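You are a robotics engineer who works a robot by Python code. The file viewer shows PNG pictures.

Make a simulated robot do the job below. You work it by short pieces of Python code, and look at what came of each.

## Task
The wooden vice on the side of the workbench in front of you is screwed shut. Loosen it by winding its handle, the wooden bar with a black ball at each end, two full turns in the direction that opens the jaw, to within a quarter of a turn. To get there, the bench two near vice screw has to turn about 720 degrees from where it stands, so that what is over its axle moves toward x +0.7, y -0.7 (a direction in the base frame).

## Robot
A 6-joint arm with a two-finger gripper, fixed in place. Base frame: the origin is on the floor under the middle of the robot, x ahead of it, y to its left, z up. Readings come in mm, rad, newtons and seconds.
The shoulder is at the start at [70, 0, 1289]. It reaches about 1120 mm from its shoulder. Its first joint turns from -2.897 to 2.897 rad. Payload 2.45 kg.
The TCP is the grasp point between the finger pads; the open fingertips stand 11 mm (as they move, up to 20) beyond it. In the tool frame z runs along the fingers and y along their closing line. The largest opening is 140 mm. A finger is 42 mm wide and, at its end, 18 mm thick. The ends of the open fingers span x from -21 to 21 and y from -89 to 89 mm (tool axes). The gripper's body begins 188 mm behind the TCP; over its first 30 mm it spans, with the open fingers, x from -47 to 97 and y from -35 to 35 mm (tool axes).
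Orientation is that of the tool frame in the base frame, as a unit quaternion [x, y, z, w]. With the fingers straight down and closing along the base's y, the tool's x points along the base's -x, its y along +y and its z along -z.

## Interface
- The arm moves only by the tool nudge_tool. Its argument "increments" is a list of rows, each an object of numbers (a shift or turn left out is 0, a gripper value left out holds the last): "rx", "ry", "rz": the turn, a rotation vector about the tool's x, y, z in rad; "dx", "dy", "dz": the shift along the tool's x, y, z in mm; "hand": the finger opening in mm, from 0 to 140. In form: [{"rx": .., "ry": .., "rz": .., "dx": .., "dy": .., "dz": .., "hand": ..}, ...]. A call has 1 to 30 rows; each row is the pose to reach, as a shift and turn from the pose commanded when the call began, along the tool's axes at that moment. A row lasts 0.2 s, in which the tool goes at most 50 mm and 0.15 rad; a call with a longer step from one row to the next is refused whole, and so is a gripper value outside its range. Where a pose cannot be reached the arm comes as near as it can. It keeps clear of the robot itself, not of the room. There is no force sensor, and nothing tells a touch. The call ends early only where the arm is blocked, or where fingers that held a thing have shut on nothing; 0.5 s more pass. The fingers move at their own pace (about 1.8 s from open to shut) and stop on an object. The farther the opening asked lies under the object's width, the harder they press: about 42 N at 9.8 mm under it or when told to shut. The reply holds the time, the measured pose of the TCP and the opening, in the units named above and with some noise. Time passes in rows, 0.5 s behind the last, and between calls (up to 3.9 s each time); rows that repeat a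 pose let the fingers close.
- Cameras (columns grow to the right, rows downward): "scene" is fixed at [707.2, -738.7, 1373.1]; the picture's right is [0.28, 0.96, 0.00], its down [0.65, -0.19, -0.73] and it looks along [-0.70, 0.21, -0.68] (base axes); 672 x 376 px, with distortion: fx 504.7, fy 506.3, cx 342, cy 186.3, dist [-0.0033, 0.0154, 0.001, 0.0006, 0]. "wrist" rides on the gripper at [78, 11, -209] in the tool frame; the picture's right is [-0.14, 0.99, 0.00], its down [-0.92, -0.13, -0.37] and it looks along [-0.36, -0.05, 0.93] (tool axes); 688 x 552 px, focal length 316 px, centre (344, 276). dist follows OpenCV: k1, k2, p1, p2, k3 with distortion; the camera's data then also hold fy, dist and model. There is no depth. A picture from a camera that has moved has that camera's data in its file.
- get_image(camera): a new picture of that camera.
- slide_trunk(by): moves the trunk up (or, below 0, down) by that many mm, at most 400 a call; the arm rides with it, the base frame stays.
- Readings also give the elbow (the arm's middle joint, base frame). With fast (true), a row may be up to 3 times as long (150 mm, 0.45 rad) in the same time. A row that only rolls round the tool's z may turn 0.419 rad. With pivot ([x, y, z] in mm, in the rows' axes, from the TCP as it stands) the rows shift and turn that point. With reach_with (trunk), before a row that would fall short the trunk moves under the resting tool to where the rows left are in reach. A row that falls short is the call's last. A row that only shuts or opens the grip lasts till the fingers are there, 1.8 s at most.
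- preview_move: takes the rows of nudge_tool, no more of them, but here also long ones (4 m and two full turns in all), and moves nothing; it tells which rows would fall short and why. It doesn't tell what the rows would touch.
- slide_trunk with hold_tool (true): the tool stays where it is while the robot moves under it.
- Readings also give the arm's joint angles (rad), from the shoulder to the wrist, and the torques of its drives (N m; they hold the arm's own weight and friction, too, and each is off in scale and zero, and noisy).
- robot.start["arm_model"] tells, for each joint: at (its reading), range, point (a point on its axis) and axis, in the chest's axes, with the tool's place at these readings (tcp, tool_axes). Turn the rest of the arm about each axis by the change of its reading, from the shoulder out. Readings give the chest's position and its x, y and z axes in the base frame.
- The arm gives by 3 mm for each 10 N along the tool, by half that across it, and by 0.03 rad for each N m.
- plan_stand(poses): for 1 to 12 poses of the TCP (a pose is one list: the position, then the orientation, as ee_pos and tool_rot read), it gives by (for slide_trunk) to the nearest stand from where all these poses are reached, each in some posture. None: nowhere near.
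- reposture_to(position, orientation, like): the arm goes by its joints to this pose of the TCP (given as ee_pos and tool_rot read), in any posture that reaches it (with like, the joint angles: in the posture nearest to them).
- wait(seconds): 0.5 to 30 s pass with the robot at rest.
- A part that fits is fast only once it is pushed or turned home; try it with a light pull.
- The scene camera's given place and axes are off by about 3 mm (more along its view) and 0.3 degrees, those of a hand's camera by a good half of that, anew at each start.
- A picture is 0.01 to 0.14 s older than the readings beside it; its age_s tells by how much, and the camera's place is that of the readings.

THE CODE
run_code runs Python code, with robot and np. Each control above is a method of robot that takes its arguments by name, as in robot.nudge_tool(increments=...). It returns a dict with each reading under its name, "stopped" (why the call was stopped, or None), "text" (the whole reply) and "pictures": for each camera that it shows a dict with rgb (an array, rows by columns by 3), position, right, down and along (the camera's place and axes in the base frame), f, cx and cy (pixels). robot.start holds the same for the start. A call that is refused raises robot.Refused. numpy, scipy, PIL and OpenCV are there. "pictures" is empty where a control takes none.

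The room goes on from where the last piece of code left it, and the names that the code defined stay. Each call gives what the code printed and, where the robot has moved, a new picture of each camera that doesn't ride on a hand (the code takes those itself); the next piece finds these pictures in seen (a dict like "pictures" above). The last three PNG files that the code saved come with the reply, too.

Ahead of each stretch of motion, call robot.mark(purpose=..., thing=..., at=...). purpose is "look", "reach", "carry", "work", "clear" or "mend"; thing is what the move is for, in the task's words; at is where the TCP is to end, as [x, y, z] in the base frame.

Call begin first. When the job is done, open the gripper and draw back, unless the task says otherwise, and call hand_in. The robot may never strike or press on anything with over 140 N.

Request:
begin()

```text
The code runs in /workdir/runs/start0.
t: 0.0
ee_pos: [96.5, -613.7, 950.3]
tool_rot: [0.0, 1.0, -0.001, 0.001]
width: 140.0
joint angles: [1.529, 0.84, 0.0, 1.599, 0.0, 0.705, -1.527]
joint torques: [1.52, -30.03, -4.63, -10.8, 0.1, -0.55, -0.43]
elbow: [81.2, -335.3, 1536.6]
trunk travel left (down, up): [-99.0, 131.0]
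chest position: [40.7, 0.1, 1288.1]
chest axes: [[1.0, -0.0002, 0.0], [0.0002, 1.0, 0.0], [0.0, 0.0, 1.0]]
at 0 s; pictures: scene
```

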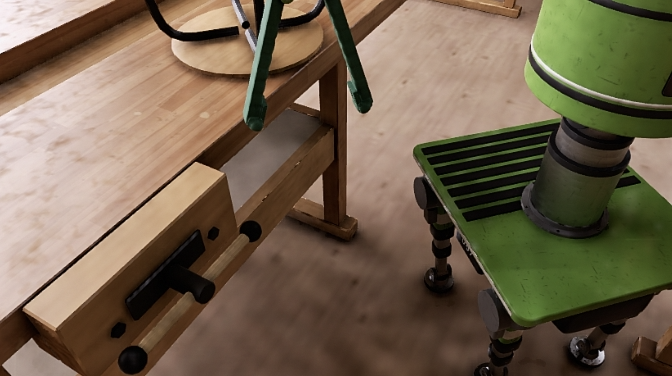

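```python
from PIL import Image
import json
s=robot.start
for k,v in s.items():
    if k not in('pictures',): print(k, v)
for c in ['scene','wrist']:
    r=robot.get_image(camera=c)
    p=r['pictures'][c]
    print({k:v for k,v in p.items() if k!='rgb'})
    globals()['p0_'+c]=p
    im=Image.fromarray(p['rgb']); im=im.resize((im.width*2,im.height*2),Image.LANCZOS); im.save(c+'0.png')
```

```text
stopped None
text t: 0.0
ee_pos: [96.5, -613.7, 950.3]
tool_rot: [0.0, 1.0, -0.001, 0.001]
width: 140.0
joint angles: [1.529, 0.84, 0.0, 1.599, 0.0, 0.705, -1.527]
joint torques: [1.52, -30.03, -4.63, -10.8, 0.1, -0.55, -0.43]
elbow: [81.2, -335.3, 1536.6]
trunk travel left (down, up): [-99.0, 131.0]
chest position: [40.7, 0.1, 1288.1]
chest axes: [[1.0, -0.0002, 0.0], [0.0002, 1.0, 0.0], [0.0, 0.0, 1.0]]
t 0.0
ee_pos [96.5, -613.7, 950.3]
tool_rot [0.0, 1.0, -0.001, 0.001]
width 140.0
joint angles [1.529, 0.84, 0.0, 1.599, 0.0, 0.705, -1.527]
joint torques [1.52, -30.03, -4.63, -10.8, 0.1, -0.55, -0.43]
elbow [81.2, -335.3, 1536.6]
trunk travel left (down, up) [-99.0, 131.0]
chest position [40.7, 0.1, 1288.1]
chest axes [[1.0, -0.0002, 0.0], [0.0002, 1.0, 0.0], [0.0, 0.0, 1.0]]
arm_model {'at': [1.52821, 0.83881, 0.0, 1.5982, -0.00017, 0.70459, -1.52786], 'range': [[-2.86234, 2.86234], [-1.46608, 2.05949], [0.0, 0.0], [0.03491, 2.56563], [-2.86234, 2.86234], [-2.00713, 2.00713], [-3.00197, 3.00197]], 'point': [[30.0, 0.0, -175.0], [30.0, 0.0, 0.0], [34.0, -92.8, 83.4], [44.3, -335.9, 248.2], [49.0, -445.9, 180.6], [56.2, -614.9, -18.4], [56.2, -614.9, -88.4]], 'axis': [[0.0, 0.0, -1.0], [0.9991, 0.0426, 0.0], [0.0, 0.0, 0.0], [0.9991, 0.0426, 0.0], [0.0276, -0.6471, -0.7619], [0.9991, 0.0427, -0.0001], [-0.0001, 0.0, -1.0]], 'slides': [False, False, False, False, False, False,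 False], 'tcp': [56.2, -614.9, -338.4], 'tool_axes': [[-1.0, 0.0002, 0.0001], [0.0002, 1.0, 0.0], [-0.0001, 0.0, -1.0]]}
{'position': array([ 707.2, -738.7, 1373.1]), 'right': array([0.2815, 0.9595, 0.    ]), 'down': array([ 0.6524, -0.1914, -0.7333]), 'along': array([-0.7036,  0.2065, -0.6799]), 'f': 504.7, 'cx': 342.0, 'cy': 186.3, 'fy': 506.3, 'dist': array([-0.0033,  0.0154,  0.001 ,  0.0006,  0.    ]), 'model': 'radial', 'age_s': 0.054}
{'position': array([  17.8, -604. , 1159.1]), 'right': array([ 1.377e-01,  9.905e-01, -3.000e-04]), 'down': array([ 0.9207, -0.1279,  0.3686]), 'along': array([ 0.3651, -0.051 , -0.9296]), 'f': 316.1, 'cx': 344.0, 'cy': 276.0, 'age_s': 0.031}
at 0 s; pictures: scene0.png, wrist0.png
```

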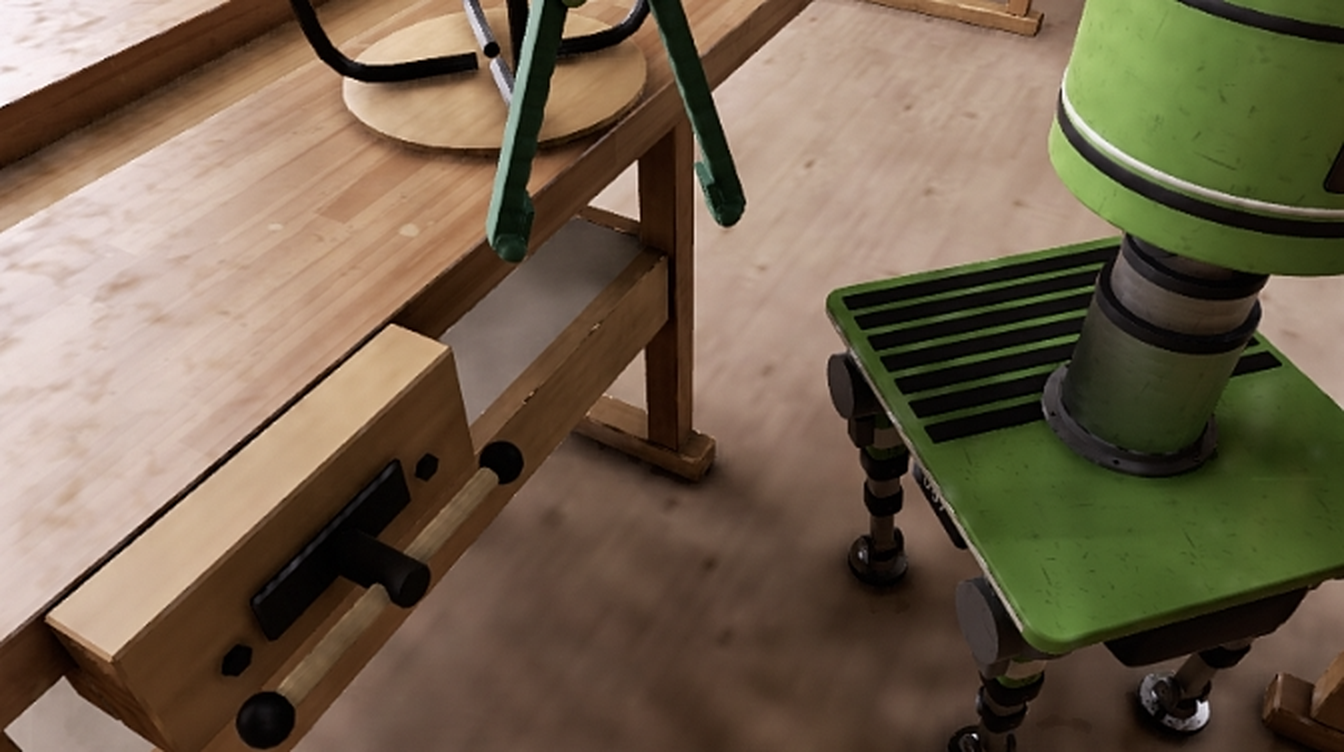

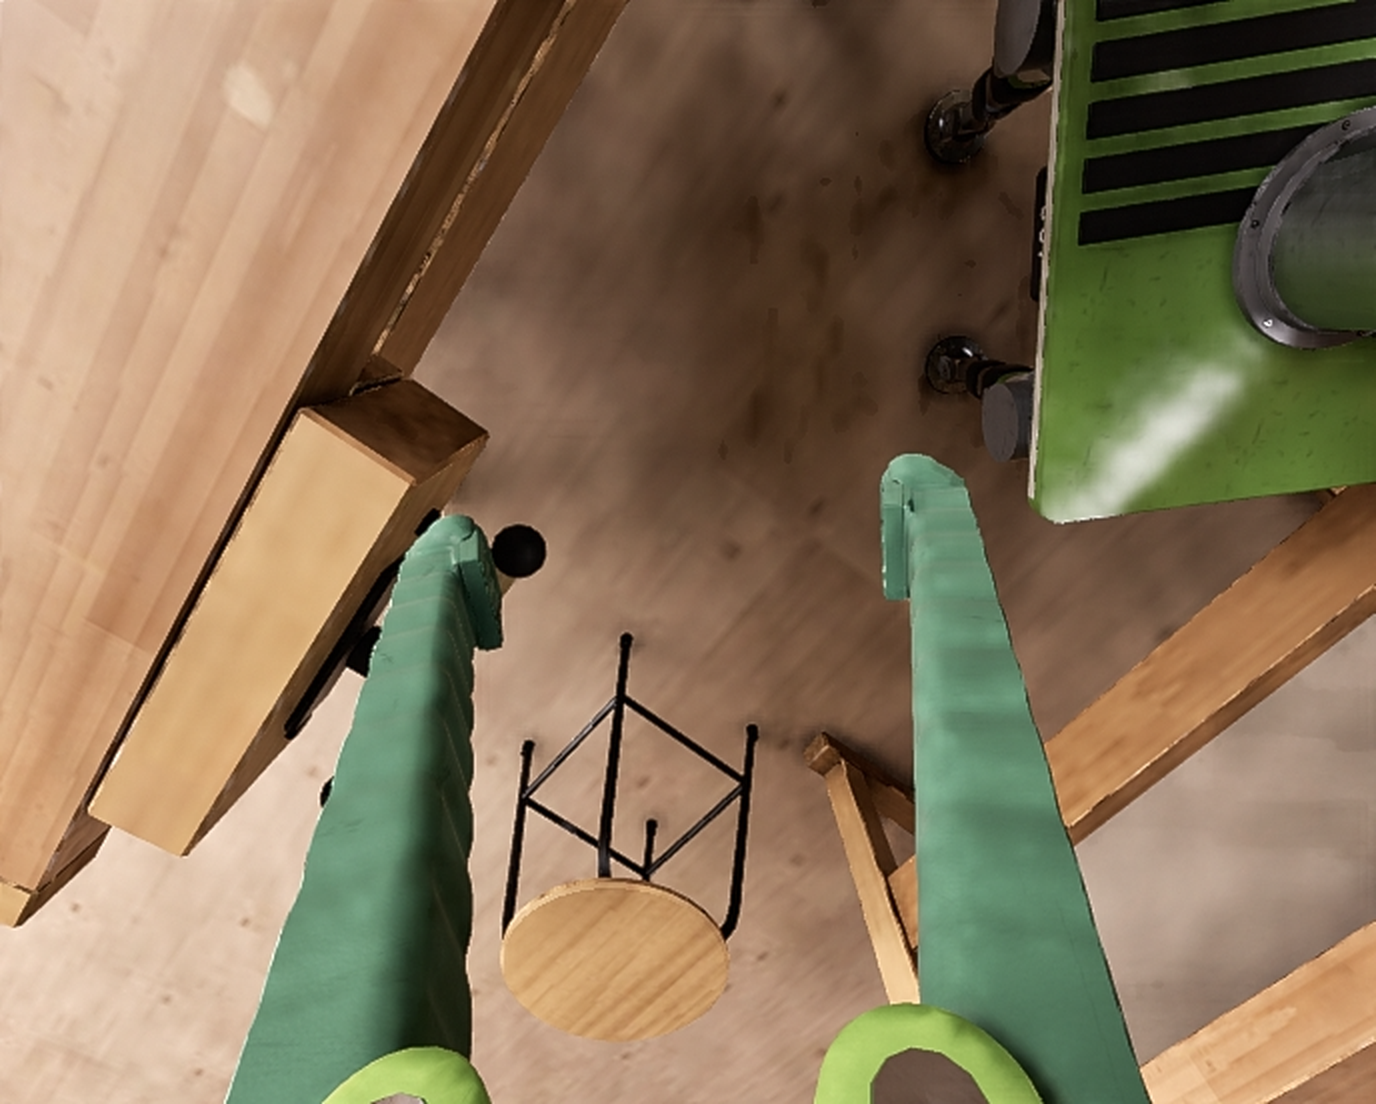

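```python
import cv2
from PIL import ImageDraw
def crop(p,x0,y0,x1,y1,k,name,gam=1.0,pts=()):
    a=p['rgb'][y0:y1,x0:x1].astype(float)/255
    a=(a**gam*255).astype(np.uint8)
    im=Image.fromarray(a).resize(((x1-x0)*k,(y1-y0)*k),Image.BICUBIC)
    d=ImageDraw.Draw(im)
    for x in range((x0//20+1)*20,x1,20):
        d.line([((x-x0+.5)*k,0),((x-x0+.5)*k,8)],fill=(0,255,255)); d.text(((x-x0+.5)*k+2,8),str(x),fill=(0,255,255))
    for y in range((y0//20+1)*20,y1,20):
        d.line([(0,(y-y0+.5)*k),(8,(y-y0+.5)*k)],fill=(0,255,255)); d.text((10,(y-y0+.5)*k-5),str(y),fill=(0,255,255))
    for (u,v) in pts:
        X,Y=(u-x0+.5)*k,(v-y0+.5)*k
        d.line([(X-5,Y),(X+5,Y)],fill=(255,0,0));d.line([(X,Y-5),(X,Y+5)],fill=(255,0,0))
    im.save(name)
crop(p0_scene,0,140,290,376,5,'a.png',0.6)
crop(p0_wrist,20,170,300,450,4,'b.png',0.7)
```

```text
at 0 s; pictures: a.png, b.png
```

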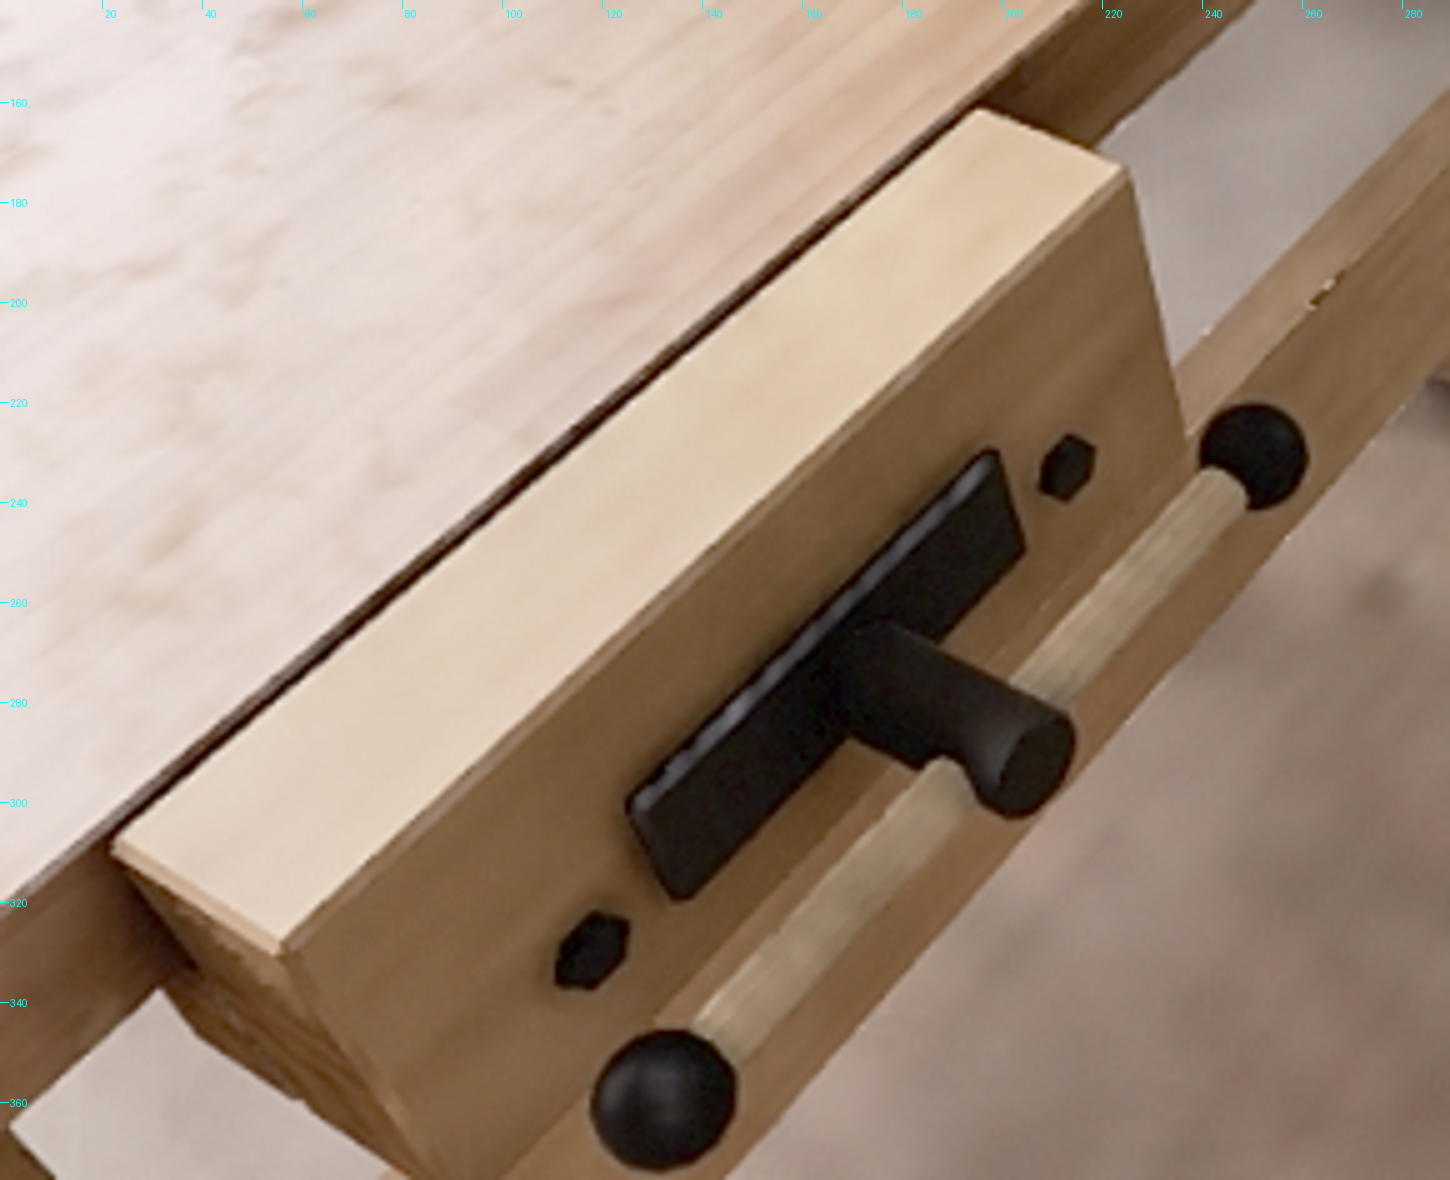

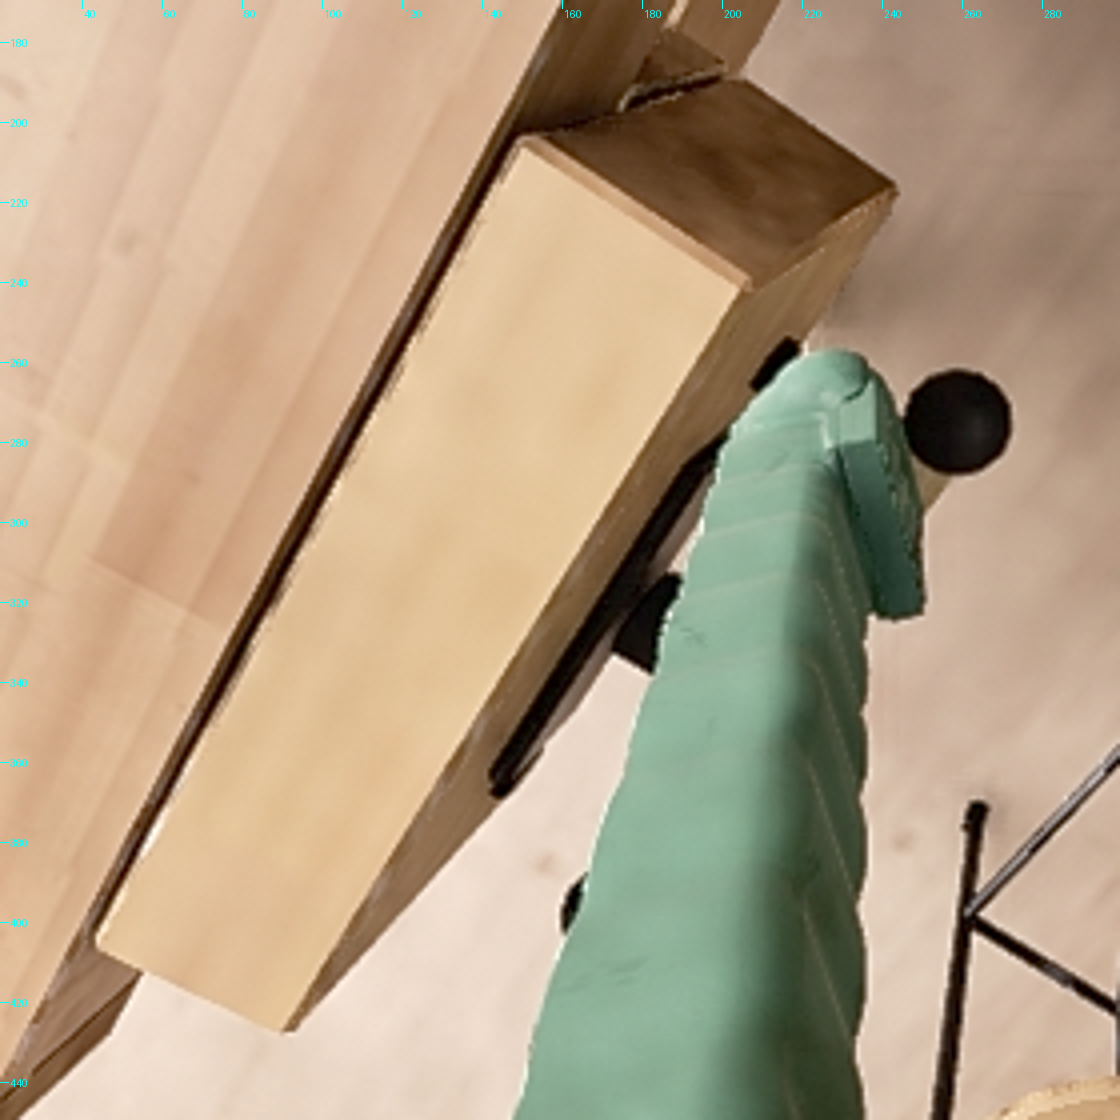

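```python
def ray(p,u,v):
    fy=p.get('fy',p['f'])
    if 'dist' in p:
        K=np.array([[p['f'],0,p['cx']],[0,fy,p['cy']],[0,0,1]])
        x,y=cv2.undistortPoints(np.array([[[u,v]]],float),K,np.array(p['dist'],float))[0,0]
    else: x,y=(u-p['cx'])/p['f'],(v-p['cy'])/fy
    d=x*p['right']+y*p['down']+p['along']
    return np.array(p['position'],float),d/np.linalg.norm(d)
def proj(p,X):
    d=np.array(X,float)-p['position']; z=d@p['along']; x=d@p['right']/z;y=d@p['down']/z
    if 'dist' in p:
        k1,k2,p1,p2,k3=p['dist'];r2=x*x+y*y;f=1+k1*r2+k2*r2*r2+k3*r2**3
        x,y=x*f+2*p1*x*y+p2*(r2+2*x*x),y*f+p1*(r2+2*y*y)+2*p2*x*y
    return np.array([p['cx']+p['f']*x,p['cy']+p.get('fy',p['f'])*y])
def tri(*rs):
    A=np.zeros((3,3));b=np.zeros(3)
    for o,d in rs:
        M=np.eye(3)-np.outer(d,d);A+=M;b+=M@o
    X=np.linalg.solve(A,b)
    return X,[round(float(np.linalg.norm(np.cross(X-o,d))),1) for o,d in rs]
np.set_printoptions(precision=3,suppress=True,linewidth=160)
S=lambda x,y:ray(p0_scene,x/5-.5,140+y/5-.5)
W=lambda x,y:ray(p0_wrist,20+x/4-.5,170+y/4-.5)
pts={'A':(S(978,107),W(522,138)),'B':(S(1128,168),W(750,288)),'C':(S(283,955),W(290,1032)),'D':(S(110,850),W(94,945)),'ball1':(S(1254,456),W(958,421))}
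P={}
for k,v in pts.items():
    P[k],e=tri(*v);print(k,P[k],e)
for a,b in['AD','BC','AB','DC']:
    d=P[b]-P[a];print(a,b,np.linalg.norm(d),d/np.linalg.norm(d),np.degrees(np.arctan2(d[1],d[0])))
print('ball r',np.linalg.norm(P['ball1']-p0_scene['position'])*53.5/5/505, np.linalg.norm(P['ball1']-p0_wrist['position'])*52.5/4/316)
```

```text
A [  40.117 -792.49   850.951] [2.7, 2.7]
B [  83.605 -749.649  850.426] [2.6, 2.6]
C [ 304.805 -972.429  848.381] [2.7, 2.7]
D [  261.464 -1016.488   848.576] [3.4, 3.4]
ball1 [ 150.291 -729.516  780.62 ] [3.2, 3.2]
A D 314.9207377610688 [ 0.703 -0.711 -0.008] -45.34117711657402
B C 313.95029710811366 [ 0.705 -0.71  -0.007] -45.20382063447225
A B 61.04686637054946 [ 0.712  0.702 -0.009] 44.57059010997811
D C 61.80366478373732 [ 0.701  0.713 -0.003] 45.47007477535791
ball r 17.229784004606337 17.452290089155944
at 0 s; pictures: none, as the robot has not moved
```

```python
a=np.radians(-45.2);u=np.array([np.cos(a),np.sin(a),0]);n=np.array([-u[1],u[0],0]);Z=np.array([0,0,1.])
def onplane(r,X0,nn):
    o,d=r;return o+d*((X0-o)@nn)/(d@nn)
M=(P['B']+P['C'])/2
loc=lambda X:np.array([(X-M)@u,(X-M)@n,X[2]])
print('ball1',loc(P['ball1']))
b1=onplane(S(1254,456),P['ball1'],n);b2=onplane(S(664,1100),P['ball1'],n)
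print(loc(b1),loc(b2),np.linalg.norm(b1-b2),loc((b1+b2)/2),(b1+b2)/2)
print('r2',np.linalg.norm(b2-p0_scene['position'])*70/5/505*np.cos(np.radians(28)))
print('hub end',loc(onplane(S(1036,763),M,u)))
for nm,q in dict(bolt1=(1067,468),bolt2=(592,951)).items(): print(nm,loc(onplane(S(*q),M+3*n,n)))
for nm,q in dict(p1=(995,452),p2=(1026,548),p3=(684,902),p4=(637,810)).items(): print(nm,loc(onplane(S(*q),M+8*n,n)))
print('jaw bottom',loc(onplane(W(897,190),M,n)))
print(proj(p0_wrist,b2))
```

```text
ball1 [-124.268   61.516  780.62 ]
[-128.678   61.516  775.657] [121.627  61.516 775.875] 250.30425059395674 [ -3.526  61.516 775.766] [ 235.371 -815.192  775.766]
r2 17.839932773407707
hub end [  0.     82.539 784.188]
bolt1 [-104.138    3.     762.49 ]
bolt2 [ 96.018   3.    762.486]
p1 [-74.538   8.    801.357]
p2 [-75.899   8.    754.978]
p3 [ 70.222   8.    754.599]
p4 [ 70.525   8.    799.427]
jaw bottom [-161.934   -0.     743.306]
[177.223 392.857]
at 0 s; pictures: none, as the robot has not moved
```

```python
from scipy.spatial.transform import Rotation as Rot, Slerp
from scipy.optimize import least_squares
am=robot.start['arm_model'];q0=np.array(am['at']);chest0=np.array(robot.start['chest position'])
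def fk(q,chest=chest0,allp=False):
    R=np.eye(3);t=np.zeros(3);ps=[];ax=[]
    for i in range(7):
        a_=np.array(am['axis'][i]);p_=np.array(am['point'][i])
        ps.append(R@p_+t+chest);ax.append(R@a_)
        if np.linalg.norm(a_)<.5: continue
        Ri=Rot.from_rotvec(a_/np.linalg.norm(a_)*(q[i]-q0[i])).as_matrix()
        t=t+R@(p_-Ri@p_);R=R@Ri
    X=R@np.array(am['tcp'])+t+chest;RR=R@np.array(am['tool_axes']).T
    return (X,RR,np.array(ps),np.array(ax)) if allp else (X,RR)
idx=[0,1,3,4,5,6]
def ik(X,R,qs,chest):
    def f(v):
        q=np.zeros(7);q[idx]=v;x,r=fk(q,chest)
        return np.r_[(x-X)/300,Rot.from_matrix(r@R.T).as_rotvec()]
    rg=np.array(am['range'])[idx]
    s=least_squares(f,np.clip(qs[idx],rg[:,0]+1e-4,rg[:,1]-1e-4),bounds=(rg[:,0],rg[:,1]))
    q=np.zeros(7);q[idx]=s.x;return q,np.linalg.norm(s.fun)*300
X0,R0=fk(q0);R0=Rot.from_matrix(R0).as_matrix()
H=np.array([236.5,-816.5,778.])
def toolR(th,el,roll=0):
    th,el=np.radians([th,el]);z=-n*np.cos(th)+np.sin(th)*(u*np.cos(el)-Z*np.sin(el))
    ax=np.cross(R0[:,2],z);an=np.arccos(R0[:,2]@z)
    return Rot.from_rotvec(ax/np.linalg.norm(ax)*an).as_matrix()@R0@Rot.from_rotvec([0,0,np.radians(roll)]).as_matrix()
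er=lambda ph:u*np.cos(np.radians(ph))-Z*np.sin(np.radians(ph))
for dz in(0,-90):
  for th,el in[(25,30),(28,30),(30,30),(30,50),(33,65),(35,35),(40,35)]:
    R=toolR(th,el);ch=chest0+[0,0,dz]
    q=q0.copy();Xs=H+82*er(-60)
    sl=Slerp([0,1],Rot.from_matrix([R0,R]));qa=[]
    for s_ in np.linspace(0,1,15):
        q,e=ik((X0+[0,0,dz])*(1-s_)+Xs*s_,sl(s_).as_matrix(),q,ch);qa.append(q)
    qs=[];es=[]
    for ph in range(-60,301,20):
        q,e=ik(H+82*er(ph)+10*R[:,2],R,q,ch);qs.append(q);es.append(e)
    qs=np.array(qs);print(dz,th,el,'err',round(max(es),1),qs.min(0)[idx],qs.max(0)[idx],'appr step',np.abs(np.diff(qa,axis=0)).max().round(2))
print('other bench', onplane(ray(p0_wrist,575,537),np.array([0,0,850.]),Z),onplane(ray(p0_wrist,687,462),np.array([0,0,850.]),Z), onplane(ray(p0_wrist,410,375),np.zeros(3),Z))
```

```text
0 25 30 err 23.8 [ 1.051  1.52   0.2   -2.247  0.9    0.288] [ 1.128  2.059  1.351 -1.834  1.22   0.996] appr step 0.44
0 28 30 err 14.6 [ 1.065  1.493  0.2   -2.322  0.863  0.334] [ 1.149  2.059  1.405 -1.852  1.206  1.076] appr step 0.47
0 30 30 err 8.5 [ 1.075  1.476  0.24  -2.374  0.838  0.437] [ 1.165  2.059  1.437 -1.92   1.198  1.128] appr step 0.49
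0 30 50 err 10.4 [ 1.062  1.412  0.2   -2.181  0.814  0.048] [ 1.141  2.059  1.417 -1.569  1.028  0.922] appr step 0.33
0 33 65 err 16.1 [ 1.064  1.37   0.2   -1.995  0.814 -0.195] [ 1.138  2.028  1.377 -1.337  0.892  0.711] appr step 0.23
0 35 35 err 0.0 [ 1.101  1.413  0.518 -2.466  0.794  0.655] [ 1.199  1.941  1.514 -2.046  1.122  1.208] appr step 0.51
0 40 35 err 0.0 [ 1.133  1.375  0.714 -2.601  0.747  0.873] [ 1.243  1.852  1.572 -2.219  1.093  1.32 ] appr step 0.63
-90 25 30 err 0.0 [ 1.049  1.309  0.652 -2.252  0.993  0.488] [ 1.128  1.804  1.555 -1.942  1.232  1.012] appr step 0.38
-90 28 30 err 0.0 [ 1.064  1.283  0.774 -2.326  0.962  0.613] [ 1.149  1.748  1.601 -2.022  1.215  1.086] appr step 0.41
-90 30 30 err 0.0 [ 1.075  1.267  0.84  -2.376  0.941  0.688] [ 1.165  1.719  1.63  -2.073  1.204  1.134] appr step 0.43
-90 30 50 err 0.0 [ 1.061  1.21   0.754 -2.176  0.864  0.335] [ 1.141  1.68   1.594 -1.757  1.023  0.913] appr step 0.29
-90 33 65 err 0.0 [ 1.062  1.176  0.615 -1.979  0.829 -0.009] [ 1.138  1.679  1.544 -1.453  0.884  0.684] appr step 0.2
-90 35 35 err 0.0 [ 1.101  1.207  0.97  -2.464  0.847  0.778] [ 1.199  1.636  1.69  -2.129  1.117  1.204] appr step 0.46
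-90 40 35 err 0.0 [ 1.133  1.171  1.068 -2.597  0.783  0.935] [ 1.243  1.586  1.74  -2.261  1.08   1.311] appr step 0.52
other bench [ 623.645 -323.68   850.   ] [ 475.696 -192.811  850.   ] [ 988.97  -439.216    0.   ]
at 0 s; pictures: none, as the robot has not moved
```

```python
RT=toolR(25,42)
print(RT, RT.T@n, RT.T@u)
cmd=[X0.copy(),R0.copy()]
def rows_for(poses,hand=None):
    Xc,Rc=cmd;rows=[]
    for i,(X,R) in enumerate(poses):
        d=Rc.T@(X-Xc);r=Rot.from_matrix(Rc.T@R).as_rotvec()
        row=dict(dx=float(d[0]),dy=float(d[1]),dz=float(d[2]),rx=float(r[0]),ry=float(r[1]),rz=float(r[2]))
        if hand is not None: row['hand']=float(hand[i] if np.ndim(hand) else hand)
        rows.append(row)
    return rows
def go(poses,hand=None,**kw):
    r=robot.nudge_tool(increments=rows_for(poses,hand),**kw)
    print(r['text'])
    if r['stopped'] is None: cmd[0],cmd[1]=poses[-1][0].copy(),poses[-1][1].copy()
    print('dev',np.array(r['ee_pos'])-poses[-1][0],Rot.from_matrix(Rot.from_quat(r['tool_rot']).as_matrix()@poses[-1][1].T).as_rotvec())
    return r
X1=H+74*u;X1[2]=940
sl=Slerp([0,1],Rot.from_matrix([R0,RT]))
N=18
def ease(N,k=3):
    v=np.minimum(np.minimum(np.arange(1,N+1),np.arange(N,0,-1))/k,1.);return np.cumsum(v)/v.sum()
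path1=[(X0*(1-s_)+X1*s_,sl(min(s_,1)).as_matrix()) for s_ in ease(N)]
q=q0.copy()
for X,R in path1:
    q,e=ik(X,R,q,chest0);ps=fk(q,chest0,True)[2];print(q[idx],round(e,1),loc(X),loc(ps[5]))
es=[]
for ph in range(-40,330,20):
    q,e=ik(H+84*er(ph)+10*RT[:,2],RT,q,chest0-[0,0,90]);es.append((round(e,1),round(q[3],2)))
print(es)
print(robot.preview_move(increments=rows_for(path1,0))['text'])
```

```text
[[-0.861 -0.283 -0.422]
 [ 0.283  0.421 -0.861]
 [ 0.422 -0.862 -0.283]] [-0.412  0.096 -0.906] [-0.808 -0.499  0.314]
[ 1.515  0.836  1.606 -0.021  0.677 -1.499] 0.0 [-236.716  103.567  949.498] [-239.519  111.654 1269.383]
[ 1.49   0.832  1.62  -0.071  0.622 -1.433] 0.0 [-223.571  101.772  949.094] [-231.971  126.011 1268.064]
[ 1.45   0.83   1.637 -0.169  0.546 -1.312] 0.0 [-203.853   99.08   948.487] [-220.599  147.402 1264.375]
[ 1.411  0.834  1.649 -0.303  0.479 -1.154] 0.0 [-184.135   96.389  947.881] [-209.119  168.481 1258.652]
[ 1.372  0.844  1.655 -0.481  0.428 -0.953] 0.0 [-164.417   93.697  947.275] [-197.478  189.097 1250.929]
[ 1.333  0.86   1.655 -0.701  0.397 -0.712] 0.0 [-144.699   91.005  946.669] [-185.624  209.099 1241.252]
[ 1.295  0.883  1.648 -0.941  0.393 -0.452] 0.0 [-124.981   88.313  946.062] [-173.506  228.341 1229.678]
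[ 1.258  0.911  1.634 -1.166  0.414 -0.208] 0.0 [-105.263   85.621  945.456] [-161.077  246.682 1216.278]
[ 1.223  0.945  1.611 -1.353  0.457 -0.005] 0.0 [-85.545  82.93  944.85 ] [-148.289  263.986 1201.135]
[ 1.19   0.985  1.58  -1.496  0.514  0.152] 0.0 [-65.827  80.238 944.244] [-135.097  280.124 1184.342]
[ 1.16   1.031  1.54  -1.601  0.58   0.266] 0.0 [-46.109  77.546 943.638] [-121.46   294.976 1166.003]
[ 1.132  1.083  1.489 -1.677  0.651  0.348] 0.0 [-26.391  74.854 943.031] [-107.338  308.428 1146.233]
[ 1.106  1.14   1.427 -1.733  0.723  0.403] 0.0 [ -6.673  72.163 942.425] [ -92.696  320.376 1125.155]
[ 1.084  1.203  1.352 -1.774  0.795  0.437] 0.0 [ 13.045  69.471 941.819] [ -77.5    330.726 1102.901]
[ 1.064  1.272  1.263 -1.806  0.864  0.453] 0.0 [ 32.763  66.779 941.212] [ -61.721  339.394 1079.61 ]
[ 1.048  1.35   1.155 -1.83   0.929  0.452] 0.0 [ 52.481  64.087 940.606] [ -45.334  346.308 1055.428]
[ 1.038  1.407  1.071 -1.844  0.97   0.442] 0.0 [ 65.626  62.293 940.202] [ -34.061  349.91  1038.886]
[ 1.034  1.437  1.023 -1.85   0.988  0.433] 0.0 [ 72.199  61.395 940.   ] [ -28.317  351.404 1030.507]
[(np.float64(0.0), np.float64(1.0)), (np.float64(0.0), np.float64(0.84)), (np.float64(0.0), np.float64(0.69)), (np.float64(0.0), np.float64(0.6)), (np.float64(0.0), np.float64(0.6)), (np.float64(0.0), np.float64(0.7)), (np.float64(0.0), np.float64(0.85)), (np.float64(0.0), np.float64(1.02)), (np.float64(0.0), np.float64(1.17)), (np.float64(0.0), np.float64(1.31)), (np.float64(0.0), np.float64(1.43)), (np.float64(0.0), np.float64(1.51)), (np.float64(0.0), np.float64(1.55)), (np.float64(0.0), np.float64(1.55)), (np.float64(0.0), np.float64(1.5)), (np.float64(0.0), np.float64(1.42)), (np.float64(0.0), np.float64(1.3)), (np.float64(0.0), np.float64(1.16)), (np.float64(0.0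), np.float64(1.0))]
every row is in reach
at 0 s; pictures: scene
```

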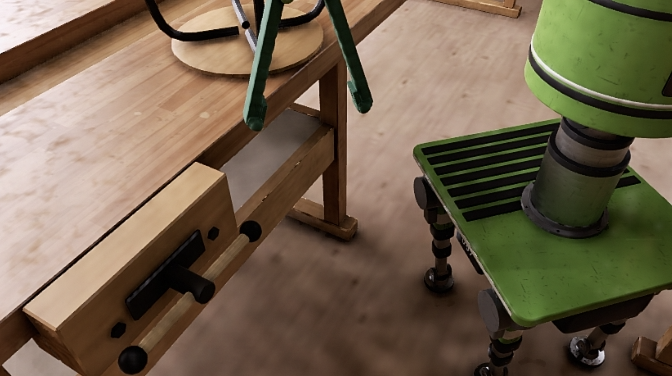

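```python
robot.mark(purpose='reach',thing='vice handle',at=[float(v) for v in X1])
r=go(path1,0)
p1_wrist=robot.get_image(camera='wrist')['pictures']['wrist']
crop(p1_wrist,0,0,688,552,2,'a.png',0.8)
```

```text
t: 4.1
ee_pos: [287.7, -868.5, 942.0]
tool_rot: [0.001, 0.801, -0.538, -0.263]
width: 0.0
joint angles: [1.033, 1.436, 0.0, 1.023, -1.847, 0.99, 0.433]
joint torques: [1.6, -36.32, -4.91, -12.29, -0.3, 0.67, -0.59]
elbow: [280.4, -360.0, 1304.5]
joints allow a turn about the tool's z of: [2.443, -3.316]
trunk travel left (down, up): [-99.0, 131.0]
chest position: [40.5, 0.2, 1288.1]
chest axes: [[1.0, 0.0, 0.0002], [0.0, 1.0, -0.0001], [-0.0002, 0.0001, 1.0]]
dev [-0.943  0.508  2.   ] [-0.001 -0.002 -0.001]
at 4 s; pictures: scene, a.png
```

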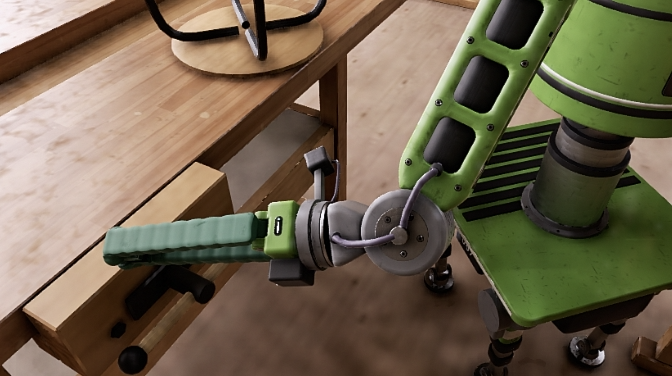

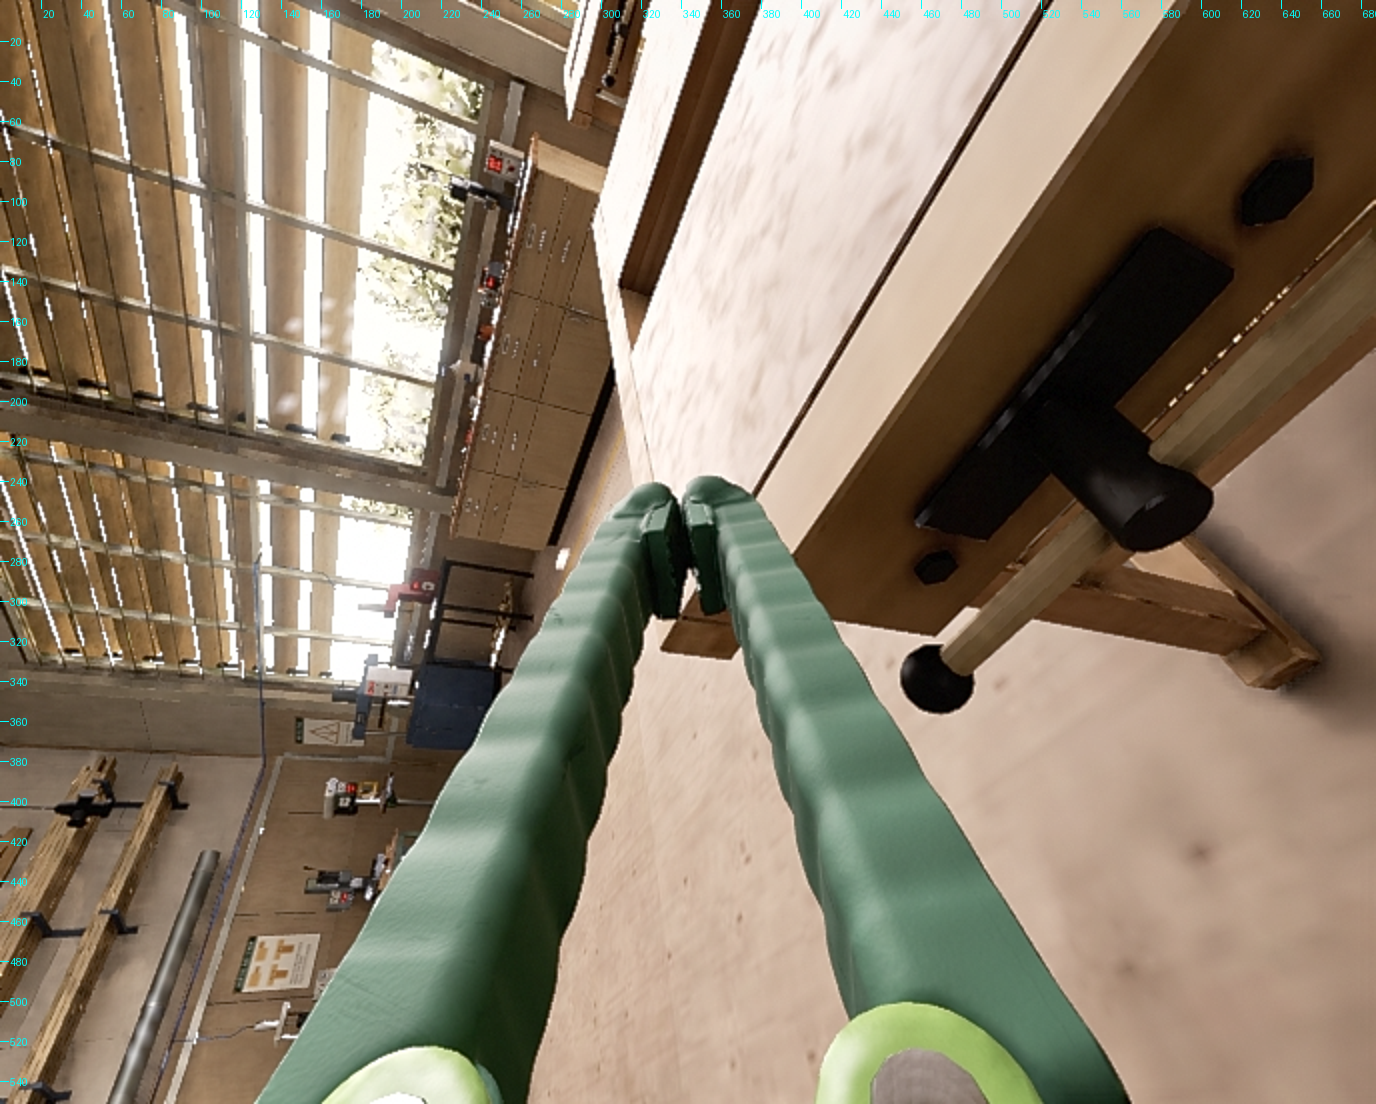

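```python
p1_scene=seen['scene']
W1=lambda x,y:ray(p1_wrist,x/2-.5,y/2-.5)
for nm,rs in dict(ball2=(S(664,1100),W1(937,679)),hubend=(S(1036,763),W1(1170,518)),bolt1=(S(1067,468),W1(1278,191)),bolt2=(S(592,951),W1(936,567))).items():
    X,e=tri(*rs);P[nm]=X;print(nm,X,loc(X),e)
Xm=np.array(r['ee_pos']);Rm=Rot.from_quat(r['tool_rot']).as_matrix()
tp=[Xm+Rm@np.array(v) for v in[(0,0,0),(0,0,20),(21,-18,0),(-21,-18,0),(21,18,0),(-21,18,0),(21,-27,-50),(-21,-27,-50),(21,27,-50),(-21,27,-50)]]
crop(p1_scene,80,180,320,320,6,'a.png',0.7,[proj(p1_scene,x) for x in tp])
crop(p1_wrist,250,170,640,380,4,'b.png',0.6,[proj(p1_wrist,x) for x in tp+[H,H+20*n,H+125*u]])
```

```text
ball2 [ 329.127 -901.796  785.43 ] [123.99   67.018 785.43 ] [0.6, 0.6]
hubend [ 253.672 -803.12   786.194] [  0.805  83.009 786.194] [0.7, 0.7]
bolt1 [ 139.963 -783.886  781.054] [-92.966  15.876 781.054] [0.6, 0.6]
bolt2 [ 272.085 -923.784  774.76 ] [ 99.399  11.05  774.76 ] [0.8, 0.8]
at 4 s; pictures: a.png, b.png
```

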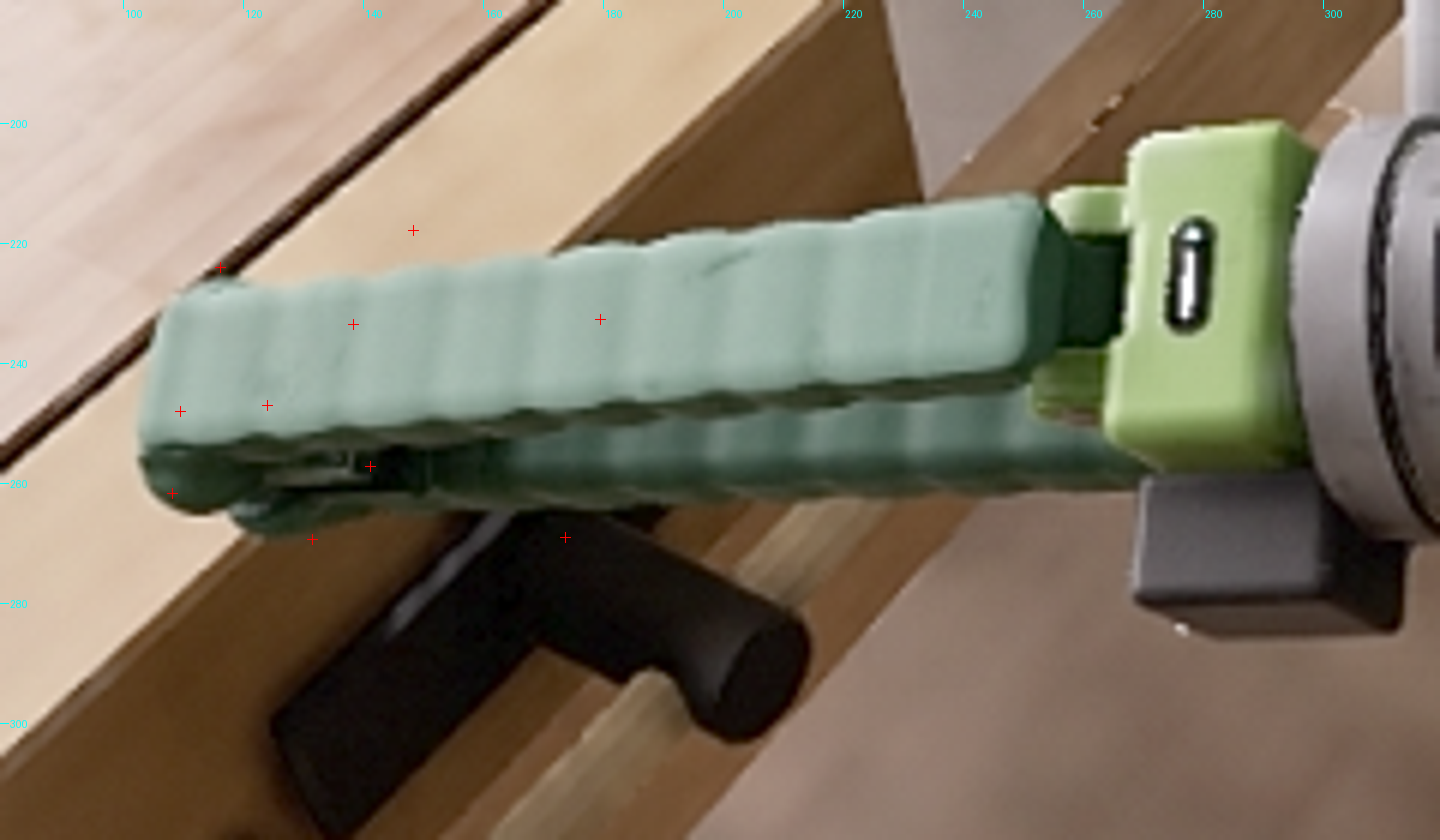

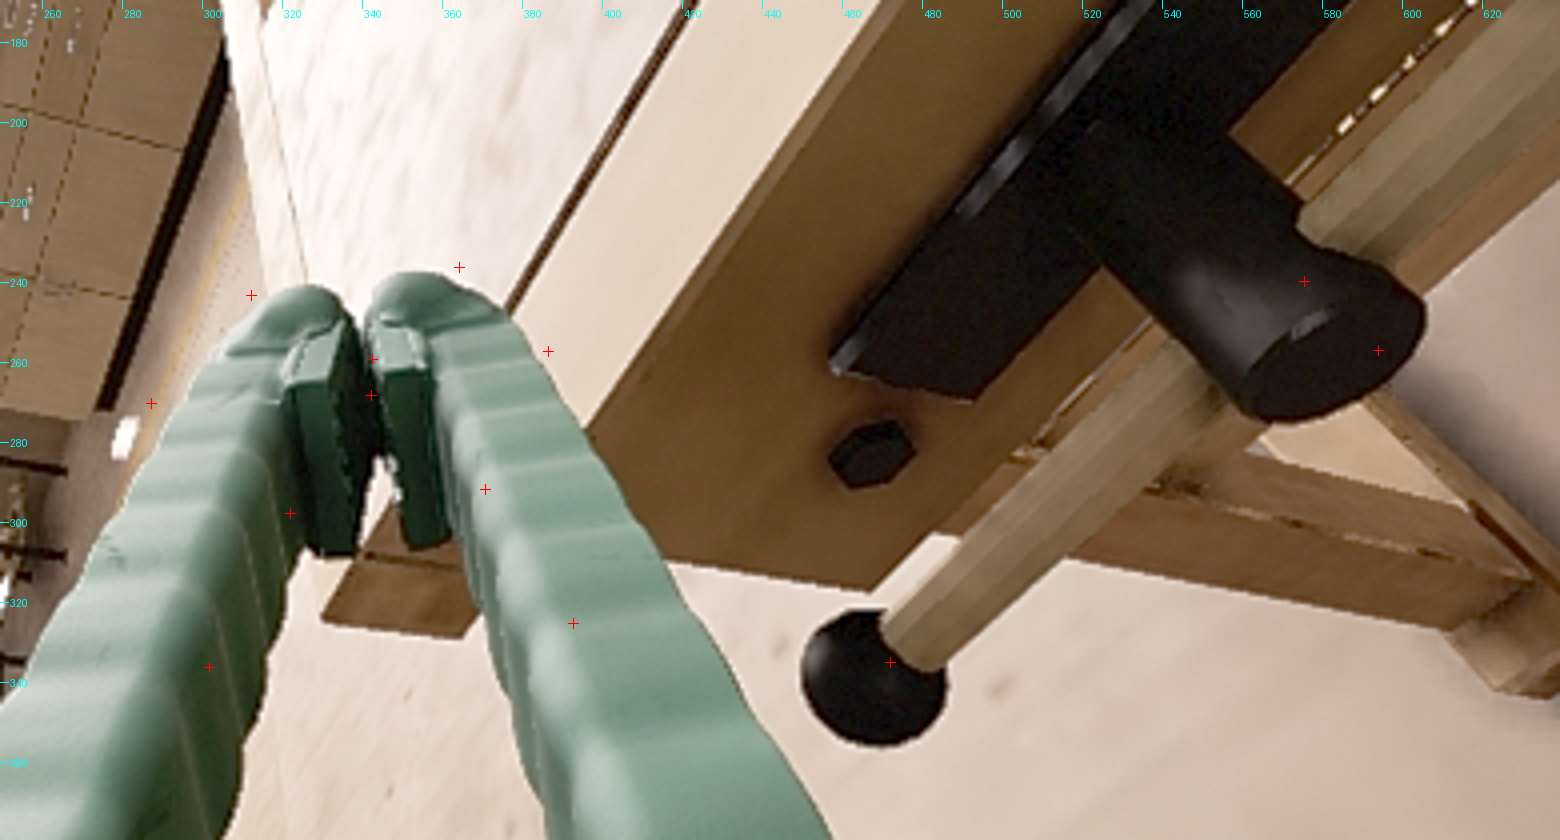

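```python
robot.mark(purpose='reach',thing='vice handle',at=[float(v) for v in X1-[0,0,90]])
r=robot.slide_trunk(by=-90);print(r['text'])
cmd[0]=cmd[0]-[0,0,90]
p2_wrist=robot.get_image(camera='wrist')['pictures']['wrist']
crop(p2_wrist,300,0,688,400,3,'a.png',0.55)
```

```text
t: 5.6
ee_pos: [288.9, -869.7, 850.9]
tool_rot: [-0.001, 0.8, -0.54, -0.262]
width: 0.0
joint angles: [1.033, 1.435, 0.0, 1.028, -1.854, 0.99, 0.438]
joint torques: [2.1, -37.14, -4.82, -12.34, -0.7, 0.82, -0.49]
elbow: [282.0, -357.4, 1213.7]
trunk travel left (down, up): [-9.0, 221.0]
chest position: [40.5, 0.0, 1198.3]
chest axes: [[1.0, 0.0, 0.0], [0.0, 1.0, 0.0], [0.0, 0.0, 1.0]]
at 6 s; pictures: scene, a.png
```

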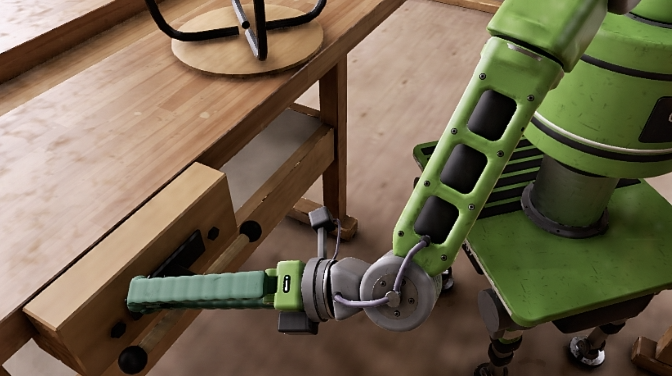

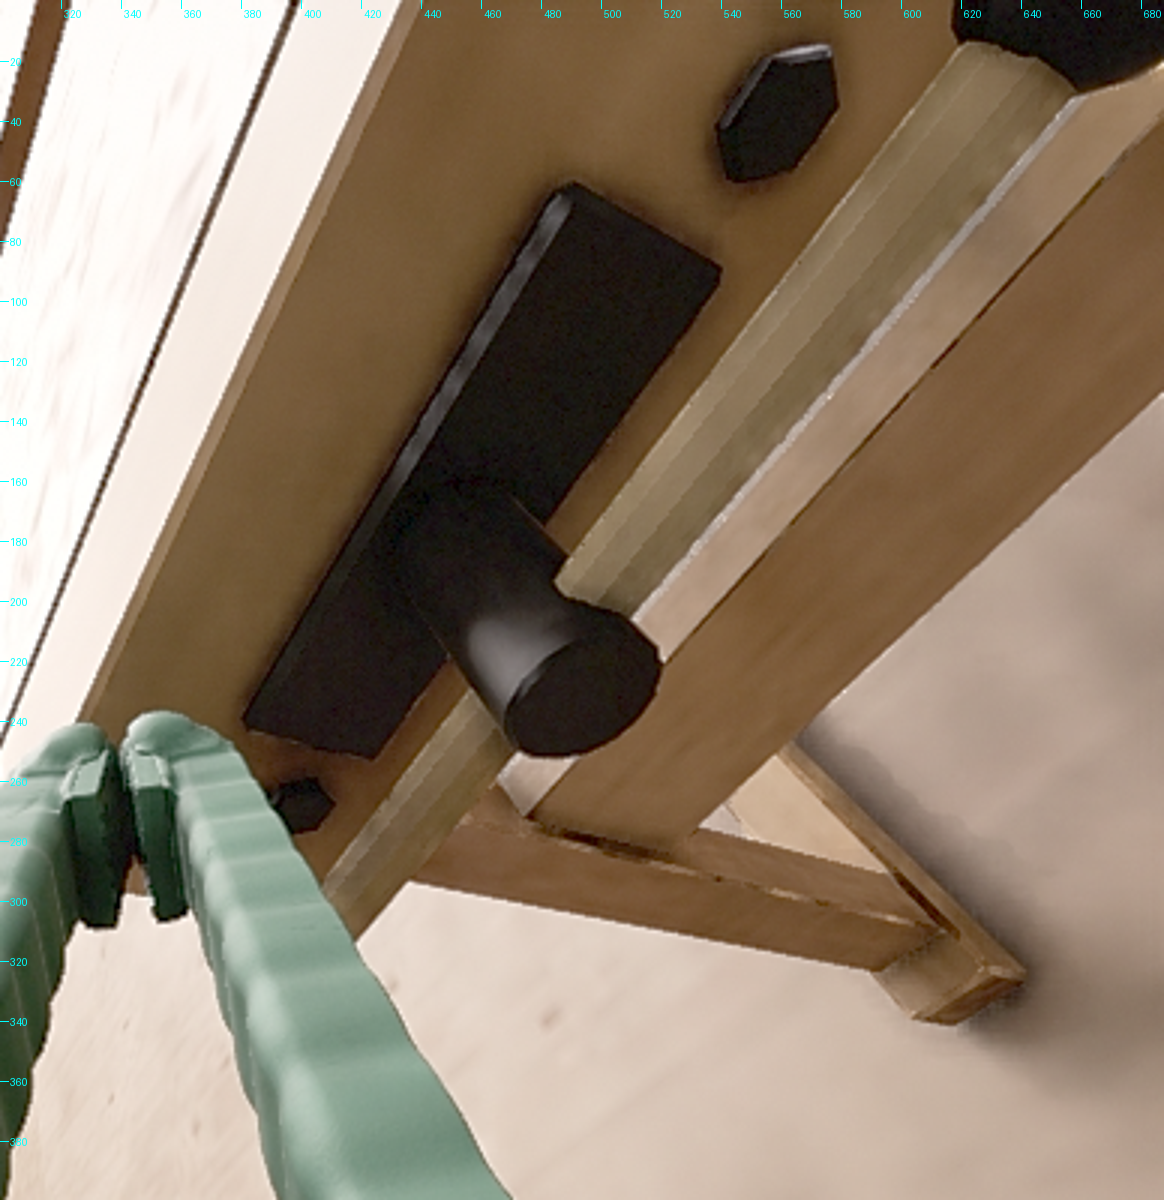

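```python
s_=lambda x,y:(0,x/5-.5,140+y/5-.5);w0=lambda x,y:(1,20+x/4-.5,170+y/4-.5);w1=lambda x,y:(2,x/2-.5,y/2-.5);w2=lambda x,y:(3,300+x/3-.5,y/3-.5)
cams=[p0_scene,p0_wrist,p1_wrist,p2_wrist]
obs=dict(A=[s_(978,107),w0(522,138)],B=[s_(1128,168),w0(750,288)],C=[s_(283,955),w0(290,1032)],D=[s_(110,850),w0(94,945)],
 b1=[s_(1254,456),w0(958,421)],b2=[s_(664,1100),w1(937,679)],he=[s_(1036,763),w1(1168,518),w2(583,699)],
 t1=[s_(1067,468),w1(1278,191),w2(778,113)],t2=[s_(592,951),w1(936,567),w2(303,805)],
 p2=[s_(1026,548),w1(1234,272),w2(722,273)],p3=[s_(684,902),w1(987,540),w2(374,758)])
def model(v):
    hx,hy,hz,a,L,ang,he,jf,jt,jl,jw,tu,tz,tn,pu,pz,pn,off=v[:18]
    uu=np.array([np.cos(a),np.sin(a),0]);nn=np.array([-uu[1],uu[0],0]);h=np.array([hx,hy,hz]);f=lambda a,b,c:h+a*uu+b*nn+c*Z
    e=uu*np.cos(ang)-Z*np.sin(ang)
    return dict(A=f(-jl,-jf-jw,jt),B=f(-jl,-jf,jt),C=f(jl,-jf,jt),D=f(jl,-jf-jw,jt),b1=h+(off-L)*e,b2=h+(off+L)*e,he=f(0,he,0),t1=f(-tu,tn,tz),t2=f(tu,tn,tz),p2=f(-pu,pn,pz),p3=f(pu,pn,pz))
def pert(p,d):
    B=np.array([p['right'],p['down'],p['along']]).T;B2=B@Rot.from_rotvec(d[3:]).as_matrix()
    q=dict(p);q['position']=p['position']+B@d[:3];q['right'],q['down'],q['along']=B2.T;return q
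def res(v):
    m=model(v);d=v[18:].reshape(5,6)
    cs=[pert(cams[0],d[0])]+[pert(cams[i],d[i]+d[4]) for i in(1,2,3)]
    o=[(proj(cs[c],m[k])-[x,y])/0.7 for k,l in obs.items() for c,x,y in l]
    sg=np.array([[2.5,2.5,4,.005,.005,.005]]+[[.6]*3+[.0025]*3]*3+[[1.5,1.5,2.5,.003,.003,.003]])
    return np.r_[np.ravel(o),(d/sg).ravel()]
v0=np.r_[H,a,125,0,20,62,70,157,61,98,0,-55,72,-23,-54,0,np.zeros(30)]
sol=least_squares(res,v0,x_scale='jac');v=sol.x;sd=np.sqrt(np.diag(np.linalg.inv(sol.jac.T@sol.jac)))
for k,x,y in zip('hx,hy,hz,a,L,ang,he,jf,jt,jl,jw,tu,tz,tn,pu,pz,pn,off'.split(','),v,sd):print(k,round(x,3),round(y,3))
print(v[18:].reshape(5,6),sol.cost,np.abs(sol.fun).max())
```

```text
hx 239.71 1.625
hy -820.352 1.642
hz 778.308 1.767
a -0.784 0.003
L 125.013 0.709
ang -0.007 0.007
he 16.058 0.781
jf 62.207 0.875
jt 68.25 1.171
jl 158.201 0.64
jw 62.277 0.667
tu 99.324 0.654
tz -11.914 1.098
tn -57.843 1.061
pu 72.984 0.515
pz -22.646 1.105
pn -55.401 1.07
off -0.115 0.58
[[-0.972  0.786 -1.829 -0.003 -0.005  0.001]
 [ 0.056  0.1    0.008 -0.001  0.001 -0.002]
 [-0.119  0.028  0.275  0.001 -0.001  0.001]
 [ 0.175 -0.166 -0.284  0.001  0.     0.   ]
 [ 0.701 -0.234 -0.023  0.001  0.001 -0.   ]] 7.588696998180212 1.3221720764006153
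at 6 s; pictures: none, as the robot has not moved
```

```python
H=v[:3].copy();a=v[3];u=np.array([np.cos(a),np.sin(a),0]);n=np.array([-u[1],u[0],0])
dS=v[18:24].copy();dW=v[42:48].copy()
def crank(ph,rad=80,out=0,depth=12):
    return H+out*n+rad*er(ph)+RT[:,2]*depth/(-RT[:,2]@n)
Xs=cmd[0].copy();Xa=crank(-31)
poses=[(Xs+(Xa-Xs)*t,RT) for t in(.2,.5,.8,1)]+[(crank(p),RT) for p in(-28.5,-26,-23.5,-21,-19)]
robot.mark(purpose='work',thing='vice handle',at=[float(x) for x in poses[-1][0]])
r=go(poses)
def look(ang,out=0):
    global pw,ps
    pw=pert(robot.get_image(camera='wrist')['pictures']['wrist'],dW);ps=pert(robot.get_image(camera='scene')['pictures']['scene'],dS)
    pts=[H+out*n+k*er(ang) for k in(-125,-90,-60,-30,30,60,90,125)]+[H+(16+out)*n]
    crop(pw,0,0,688,552,2,'a.png',0.6,[proj(pw,x) for x in pts]);crop(ps,0,140,320,376,4,'b.png',0.6,[proj(ps,x) for x in pts])
look(8)
```

```text
t: 7.7
ee_pos: [286.8, -883.5, 800.3]
tool_rot: [0.0, 0.8, -0.539, -0.262]
width: 0.0
joint angles: [1.047, 1.595, 0.0, 0.806, -1.824, 0.965, 0.368]
joint torques: [1.85, -35.67, -4.72, -11.7, -0.38, 0.33, -0.5]
elbow: [279.8, -360.0, 1146.9]
joints allow a turn about the tool's z of: [2.618, -3.316]
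trunk travel left (down, up): [-9.0, 221.0]
chest position: [40.5, 0.0, 1198.8]
chest axes: [[1.0, 0.0, 0.0], [0.0, 1.0, 0.0], [0.0, 0.0, 1.0]]
dev [-0.873  1.675 -0.315] [-0.003 -0.002  0.002]
at 8 s; pictures: scene, a.png, b.png
```

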